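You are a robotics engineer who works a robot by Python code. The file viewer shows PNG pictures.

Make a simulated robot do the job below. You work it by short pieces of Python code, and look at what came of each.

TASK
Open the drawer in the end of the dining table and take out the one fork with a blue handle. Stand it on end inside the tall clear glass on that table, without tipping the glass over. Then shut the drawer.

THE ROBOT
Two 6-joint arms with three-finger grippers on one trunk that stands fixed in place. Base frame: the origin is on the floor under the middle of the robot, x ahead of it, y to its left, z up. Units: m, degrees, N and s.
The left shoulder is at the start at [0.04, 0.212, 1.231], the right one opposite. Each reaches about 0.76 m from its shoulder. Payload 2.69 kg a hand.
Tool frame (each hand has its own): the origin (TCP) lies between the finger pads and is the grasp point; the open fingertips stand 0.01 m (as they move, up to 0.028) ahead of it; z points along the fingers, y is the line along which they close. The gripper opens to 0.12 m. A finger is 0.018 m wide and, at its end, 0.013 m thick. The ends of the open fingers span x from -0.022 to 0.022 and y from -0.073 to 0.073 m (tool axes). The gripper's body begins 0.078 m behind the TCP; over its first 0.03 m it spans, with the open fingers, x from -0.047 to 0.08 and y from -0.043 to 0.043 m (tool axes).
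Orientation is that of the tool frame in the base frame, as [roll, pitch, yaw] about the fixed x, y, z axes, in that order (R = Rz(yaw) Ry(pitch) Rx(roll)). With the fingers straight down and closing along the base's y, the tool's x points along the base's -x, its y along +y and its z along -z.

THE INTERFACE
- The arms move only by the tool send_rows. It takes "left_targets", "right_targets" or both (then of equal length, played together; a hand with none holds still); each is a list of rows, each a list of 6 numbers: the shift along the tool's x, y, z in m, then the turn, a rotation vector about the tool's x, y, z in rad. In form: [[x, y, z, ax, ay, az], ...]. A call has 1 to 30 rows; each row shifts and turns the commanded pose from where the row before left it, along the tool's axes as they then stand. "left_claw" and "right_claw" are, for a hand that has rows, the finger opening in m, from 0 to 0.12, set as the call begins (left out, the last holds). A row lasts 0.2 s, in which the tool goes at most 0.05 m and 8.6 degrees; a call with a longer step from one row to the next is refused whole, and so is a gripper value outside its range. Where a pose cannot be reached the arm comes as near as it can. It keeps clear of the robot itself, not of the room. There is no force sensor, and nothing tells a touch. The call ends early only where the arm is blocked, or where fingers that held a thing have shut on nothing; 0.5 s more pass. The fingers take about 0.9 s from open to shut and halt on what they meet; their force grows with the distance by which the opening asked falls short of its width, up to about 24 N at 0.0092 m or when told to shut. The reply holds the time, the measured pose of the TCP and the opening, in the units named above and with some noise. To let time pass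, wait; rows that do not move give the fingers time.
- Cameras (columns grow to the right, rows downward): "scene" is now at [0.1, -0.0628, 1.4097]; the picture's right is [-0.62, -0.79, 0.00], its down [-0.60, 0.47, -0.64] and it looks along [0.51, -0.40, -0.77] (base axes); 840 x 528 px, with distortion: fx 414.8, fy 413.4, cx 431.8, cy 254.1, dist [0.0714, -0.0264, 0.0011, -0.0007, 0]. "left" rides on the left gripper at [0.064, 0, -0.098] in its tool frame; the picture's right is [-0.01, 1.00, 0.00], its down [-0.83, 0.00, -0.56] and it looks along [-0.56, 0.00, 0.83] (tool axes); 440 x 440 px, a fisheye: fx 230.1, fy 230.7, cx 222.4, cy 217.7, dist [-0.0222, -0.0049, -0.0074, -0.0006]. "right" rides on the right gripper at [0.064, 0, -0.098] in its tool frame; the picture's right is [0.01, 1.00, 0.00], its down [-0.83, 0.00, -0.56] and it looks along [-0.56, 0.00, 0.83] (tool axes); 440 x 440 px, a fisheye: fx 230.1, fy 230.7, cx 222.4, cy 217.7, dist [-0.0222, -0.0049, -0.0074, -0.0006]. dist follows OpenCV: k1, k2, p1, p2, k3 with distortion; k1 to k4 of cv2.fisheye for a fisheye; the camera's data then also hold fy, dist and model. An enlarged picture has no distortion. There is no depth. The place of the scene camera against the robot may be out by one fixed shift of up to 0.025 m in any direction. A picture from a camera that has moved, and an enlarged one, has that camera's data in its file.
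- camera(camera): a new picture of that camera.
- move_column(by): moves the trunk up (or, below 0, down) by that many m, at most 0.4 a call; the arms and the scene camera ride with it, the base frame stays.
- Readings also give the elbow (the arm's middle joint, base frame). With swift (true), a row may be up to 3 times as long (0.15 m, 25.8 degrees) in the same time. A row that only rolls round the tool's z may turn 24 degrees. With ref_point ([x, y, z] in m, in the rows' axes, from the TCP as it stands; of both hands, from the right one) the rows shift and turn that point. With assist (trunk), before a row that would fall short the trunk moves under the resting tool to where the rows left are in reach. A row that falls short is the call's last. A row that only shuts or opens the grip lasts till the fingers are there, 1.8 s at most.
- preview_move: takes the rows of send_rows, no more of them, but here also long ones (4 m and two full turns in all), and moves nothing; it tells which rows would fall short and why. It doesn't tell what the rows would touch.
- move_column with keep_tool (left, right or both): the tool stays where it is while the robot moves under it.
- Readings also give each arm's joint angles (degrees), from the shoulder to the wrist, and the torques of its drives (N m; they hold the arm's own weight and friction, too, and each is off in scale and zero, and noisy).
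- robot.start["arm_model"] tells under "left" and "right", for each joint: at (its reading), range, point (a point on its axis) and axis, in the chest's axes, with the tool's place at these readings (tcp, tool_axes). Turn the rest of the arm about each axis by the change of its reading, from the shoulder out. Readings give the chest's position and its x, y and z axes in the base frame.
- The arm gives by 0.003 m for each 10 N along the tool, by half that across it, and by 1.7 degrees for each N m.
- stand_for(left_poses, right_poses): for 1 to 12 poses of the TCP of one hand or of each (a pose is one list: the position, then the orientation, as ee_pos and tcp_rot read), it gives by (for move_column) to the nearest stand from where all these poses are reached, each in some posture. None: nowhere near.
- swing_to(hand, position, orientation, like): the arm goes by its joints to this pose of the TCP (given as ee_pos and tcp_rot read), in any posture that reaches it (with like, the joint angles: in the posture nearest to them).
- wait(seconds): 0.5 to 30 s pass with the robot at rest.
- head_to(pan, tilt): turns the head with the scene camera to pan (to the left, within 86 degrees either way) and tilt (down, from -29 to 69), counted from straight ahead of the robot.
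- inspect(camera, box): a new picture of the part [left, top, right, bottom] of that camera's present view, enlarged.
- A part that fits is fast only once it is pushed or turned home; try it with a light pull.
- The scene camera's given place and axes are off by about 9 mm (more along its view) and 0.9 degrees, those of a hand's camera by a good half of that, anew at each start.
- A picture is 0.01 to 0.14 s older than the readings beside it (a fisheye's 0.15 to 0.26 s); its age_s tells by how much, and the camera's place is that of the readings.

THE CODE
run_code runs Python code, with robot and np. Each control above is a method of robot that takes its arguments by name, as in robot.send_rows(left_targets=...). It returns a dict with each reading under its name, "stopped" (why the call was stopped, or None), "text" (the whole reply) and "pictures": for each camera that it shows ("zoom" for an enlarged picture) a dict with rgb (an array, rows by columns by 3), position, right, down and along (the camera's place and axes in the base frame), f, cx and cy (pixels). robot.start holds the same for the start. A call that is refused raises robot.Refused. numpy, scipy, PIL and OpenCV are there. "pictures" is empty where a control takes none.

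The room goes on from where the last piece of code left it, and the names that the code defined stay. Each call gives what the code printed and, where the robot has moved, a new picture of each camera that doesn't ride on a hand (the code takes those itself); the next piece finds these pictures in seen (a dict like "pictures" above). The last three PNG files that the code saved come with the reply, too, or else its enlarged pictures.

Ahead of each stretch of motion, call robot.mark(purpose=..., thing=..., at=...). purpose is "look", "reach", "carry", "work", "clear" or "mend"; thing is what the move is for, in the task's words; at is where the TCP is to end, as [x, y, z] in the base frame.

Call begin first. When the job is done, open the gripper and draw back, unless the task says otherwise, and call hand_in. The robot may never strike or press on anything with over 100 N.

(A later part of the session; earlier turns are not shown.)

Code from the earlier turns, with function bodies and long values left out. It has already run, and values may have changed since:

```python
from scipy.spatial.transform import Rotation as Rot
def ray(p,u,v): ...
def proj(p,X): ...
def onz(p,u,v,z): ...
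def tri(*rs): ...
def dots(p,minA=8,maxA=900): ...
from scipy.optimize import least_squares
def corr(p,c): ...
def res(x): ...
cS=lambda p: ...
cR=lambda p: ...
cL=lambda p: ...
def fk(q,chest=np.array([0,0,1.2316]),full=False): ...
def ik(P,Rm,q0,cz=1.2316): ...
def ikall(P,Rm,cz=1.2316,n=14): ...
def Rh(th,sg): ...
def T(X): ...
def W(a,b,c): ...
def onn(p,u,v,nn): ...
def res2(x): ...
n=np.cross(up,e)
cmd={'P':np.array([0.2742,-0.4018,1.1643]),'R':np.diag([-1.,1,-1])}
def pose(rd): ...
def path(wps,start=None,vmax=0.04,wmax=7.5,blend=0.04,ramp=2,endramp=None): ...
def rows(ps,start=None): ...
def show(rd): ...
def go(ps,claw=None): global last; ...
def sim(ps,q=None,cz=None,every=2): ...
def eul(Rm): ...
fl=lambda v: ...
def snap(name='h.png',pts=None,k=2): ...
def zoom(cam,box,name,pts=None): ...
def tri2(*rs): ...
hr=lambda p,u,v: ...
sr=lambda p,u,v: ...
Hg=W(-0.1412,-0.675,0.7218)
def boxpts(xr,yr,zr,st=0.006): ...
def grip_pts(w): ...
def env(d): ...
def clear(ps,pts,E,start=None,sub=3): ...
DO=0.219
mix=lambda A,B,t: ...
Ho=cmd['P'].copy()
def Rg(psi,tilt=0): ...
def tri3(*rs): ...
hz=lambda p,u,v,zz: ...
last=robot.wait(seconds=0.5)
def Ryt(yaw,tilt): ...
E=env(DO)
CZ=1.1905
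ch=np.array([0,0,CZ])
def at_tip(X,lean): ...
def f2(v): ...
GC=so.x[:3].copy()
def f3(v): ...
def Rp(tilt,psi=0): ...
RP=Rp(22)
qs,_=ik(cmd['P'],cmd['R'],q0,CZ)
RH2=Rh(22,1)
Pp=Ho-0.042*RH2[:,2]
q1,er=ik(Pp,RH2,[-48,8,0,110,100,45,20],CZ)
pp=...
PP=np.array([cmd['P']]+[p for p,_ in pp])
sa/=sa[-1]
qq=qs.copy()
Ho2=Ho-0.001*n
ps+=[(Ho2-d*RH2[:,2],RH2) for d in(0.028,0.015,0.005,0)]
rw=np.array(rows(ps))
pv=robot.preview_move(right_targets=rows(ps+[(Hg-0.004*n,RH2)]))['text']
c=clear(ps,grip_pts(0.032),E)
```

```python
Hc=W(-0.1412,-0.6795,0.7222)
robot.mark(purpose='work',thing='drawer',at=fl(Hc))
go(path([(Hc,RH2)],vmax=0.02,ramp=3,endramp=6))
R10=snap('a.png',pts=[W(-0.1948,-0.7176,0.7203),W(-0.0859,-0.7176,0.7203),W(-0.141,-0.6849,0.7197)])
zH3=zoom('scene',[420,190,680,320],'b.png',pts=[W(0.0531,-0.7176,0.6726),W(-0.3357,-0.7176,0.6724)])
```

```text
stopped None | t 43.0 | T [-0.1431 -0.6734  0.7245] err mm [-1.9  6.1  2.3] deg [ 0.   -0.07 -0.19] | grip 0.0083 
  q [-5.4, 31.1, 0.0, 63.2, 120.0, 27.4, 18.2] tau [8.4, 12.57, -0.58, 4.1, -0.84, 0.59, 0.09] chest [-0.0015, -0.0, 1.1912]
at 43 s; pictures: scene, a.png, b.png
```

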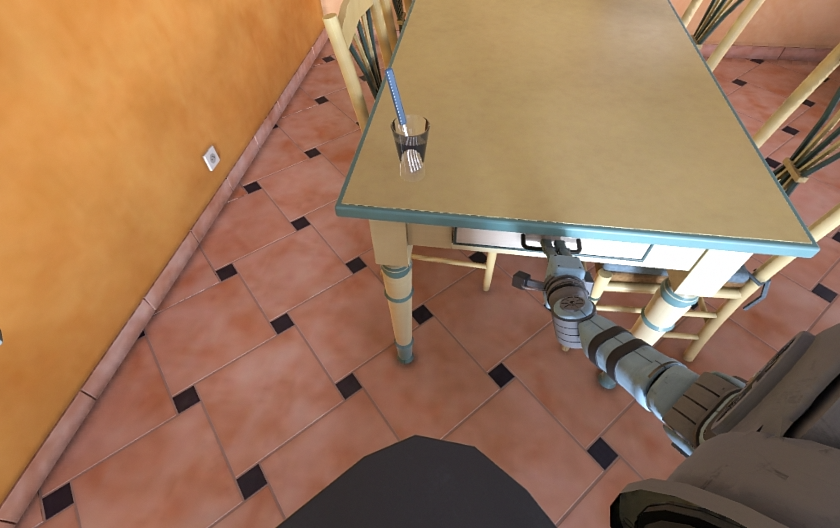

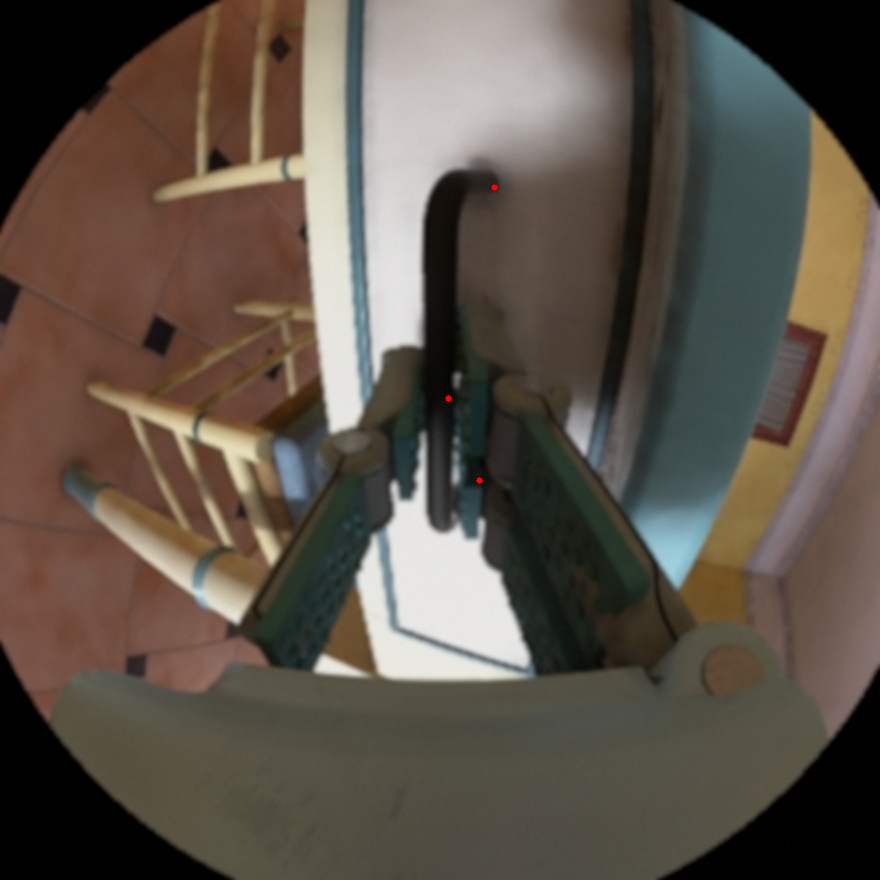

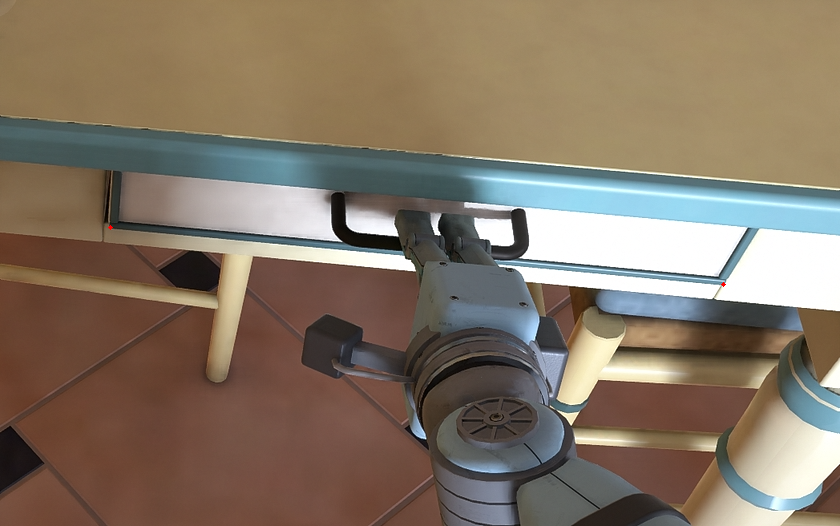

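```python
Pe=Hc+0.003*n-0.13*RH2[:,2]
robot.mark(purpose='clear',thing='drawer handle',at=fl(Pe))
ps=[(Hc+0.003*n,RH2)]*3+path([(Pe,RH2)],start=(Hc+0.003*n,RH2),vmax=0.03,ramp=2,endramp=2)
go(ps,claw=0.032)
zH4=zoom('scene',[420,190,680,320],'a.png',pts=[W(0.0531,-0.7176,0.6726),W(-0.3357,-0.7176,0.6724),W(-0.141,-0.6849,0.7197)])
zG6=zoom('scene',[335,60,495,190],'b.png',pts=[GC])
R11=snap('c.png',pts=[W(-0.1948,-0.7176,0.7203),W(-0.0859,-0.7176,0.7203)])
```

```text
stopped None | t 45.4 | T [-0.1414 -0.5553  0.7702] err mm [-0.2  0.7 -0.7] deg [ 0.1  -0.08 -0.19] | grip 0.0324 
  q [-31.0, 30.2, 0.0, 102.2, 129.3, 47.8, 7.6] tau [1.86, 5.9, -0.68, 3.39, -1.05, 0.16, -0.04] chest [0.0008, 0.0, 1.1924]
at 45 s; pictures: scene, a.png, b.png, c.png
```

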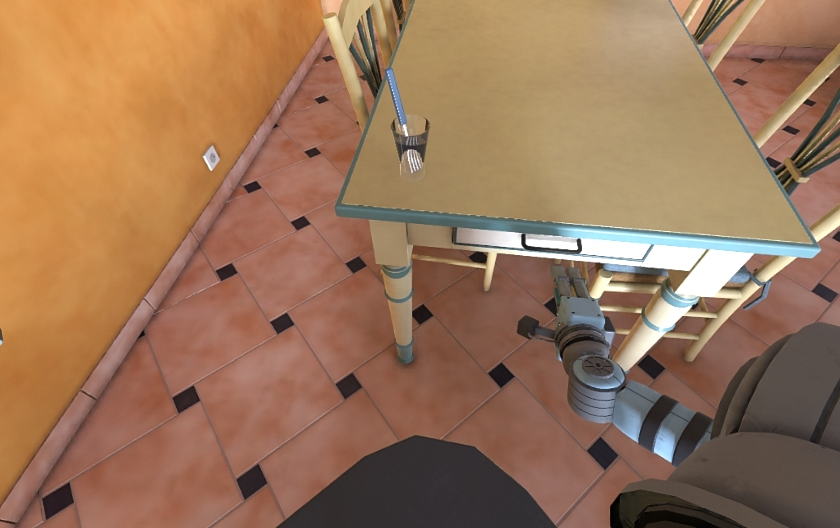

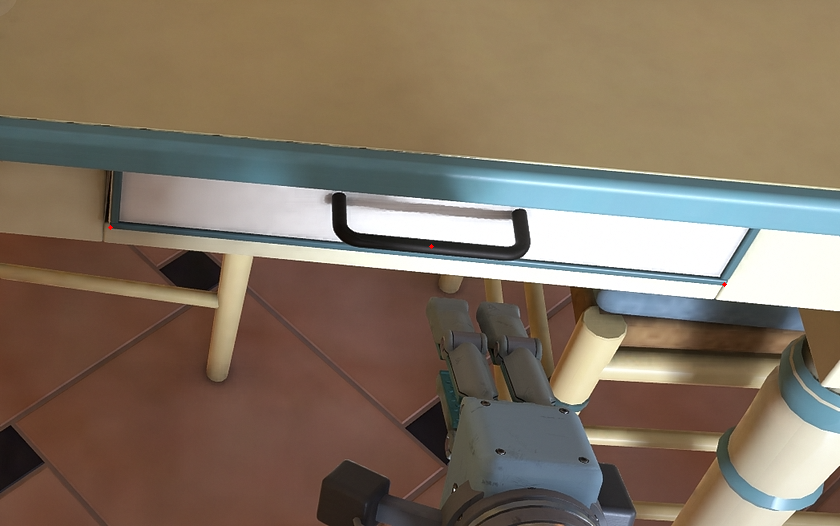

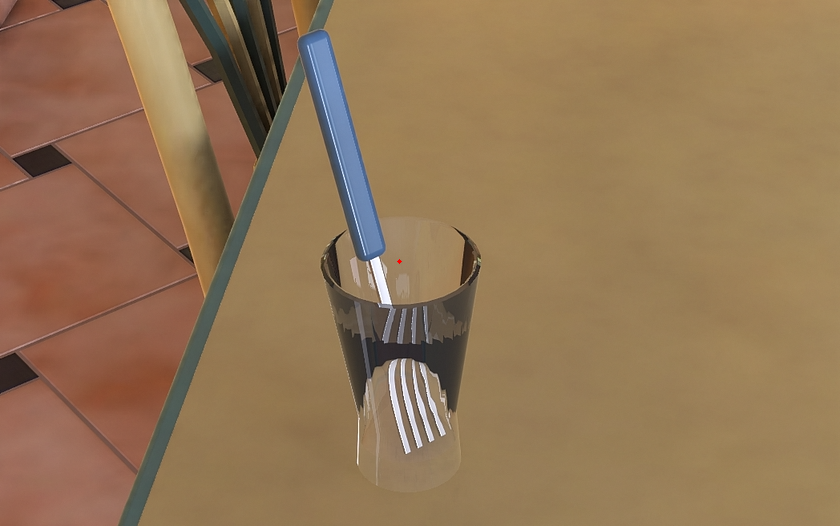

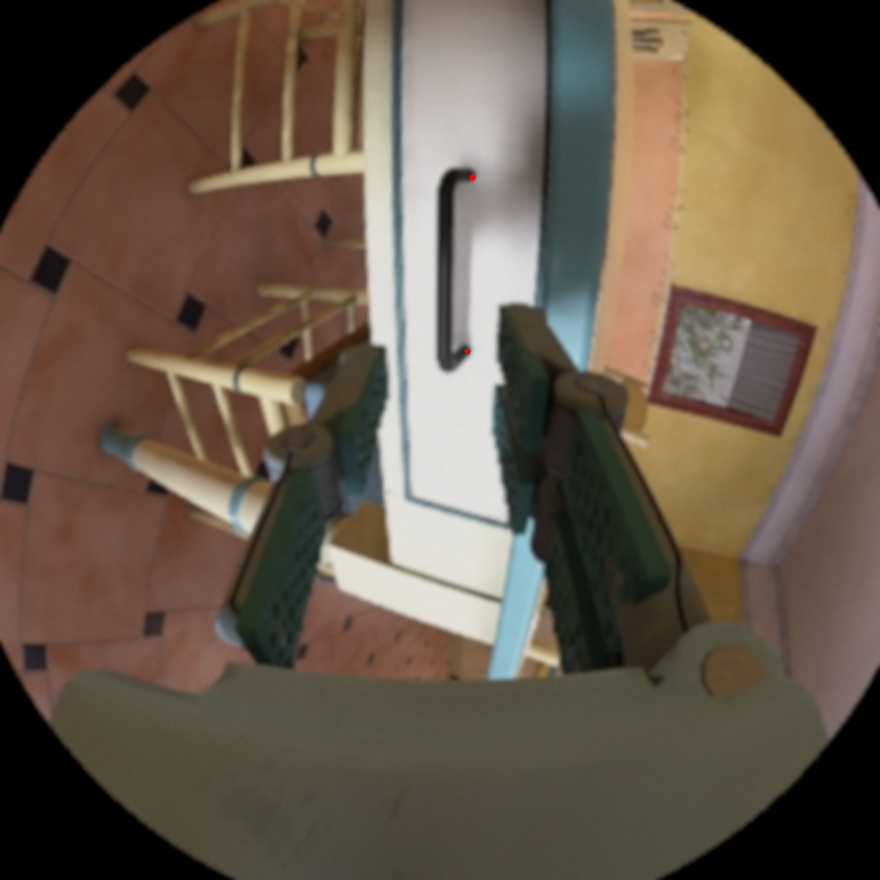

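Request:
hand_in()

```text
Handed in.
```

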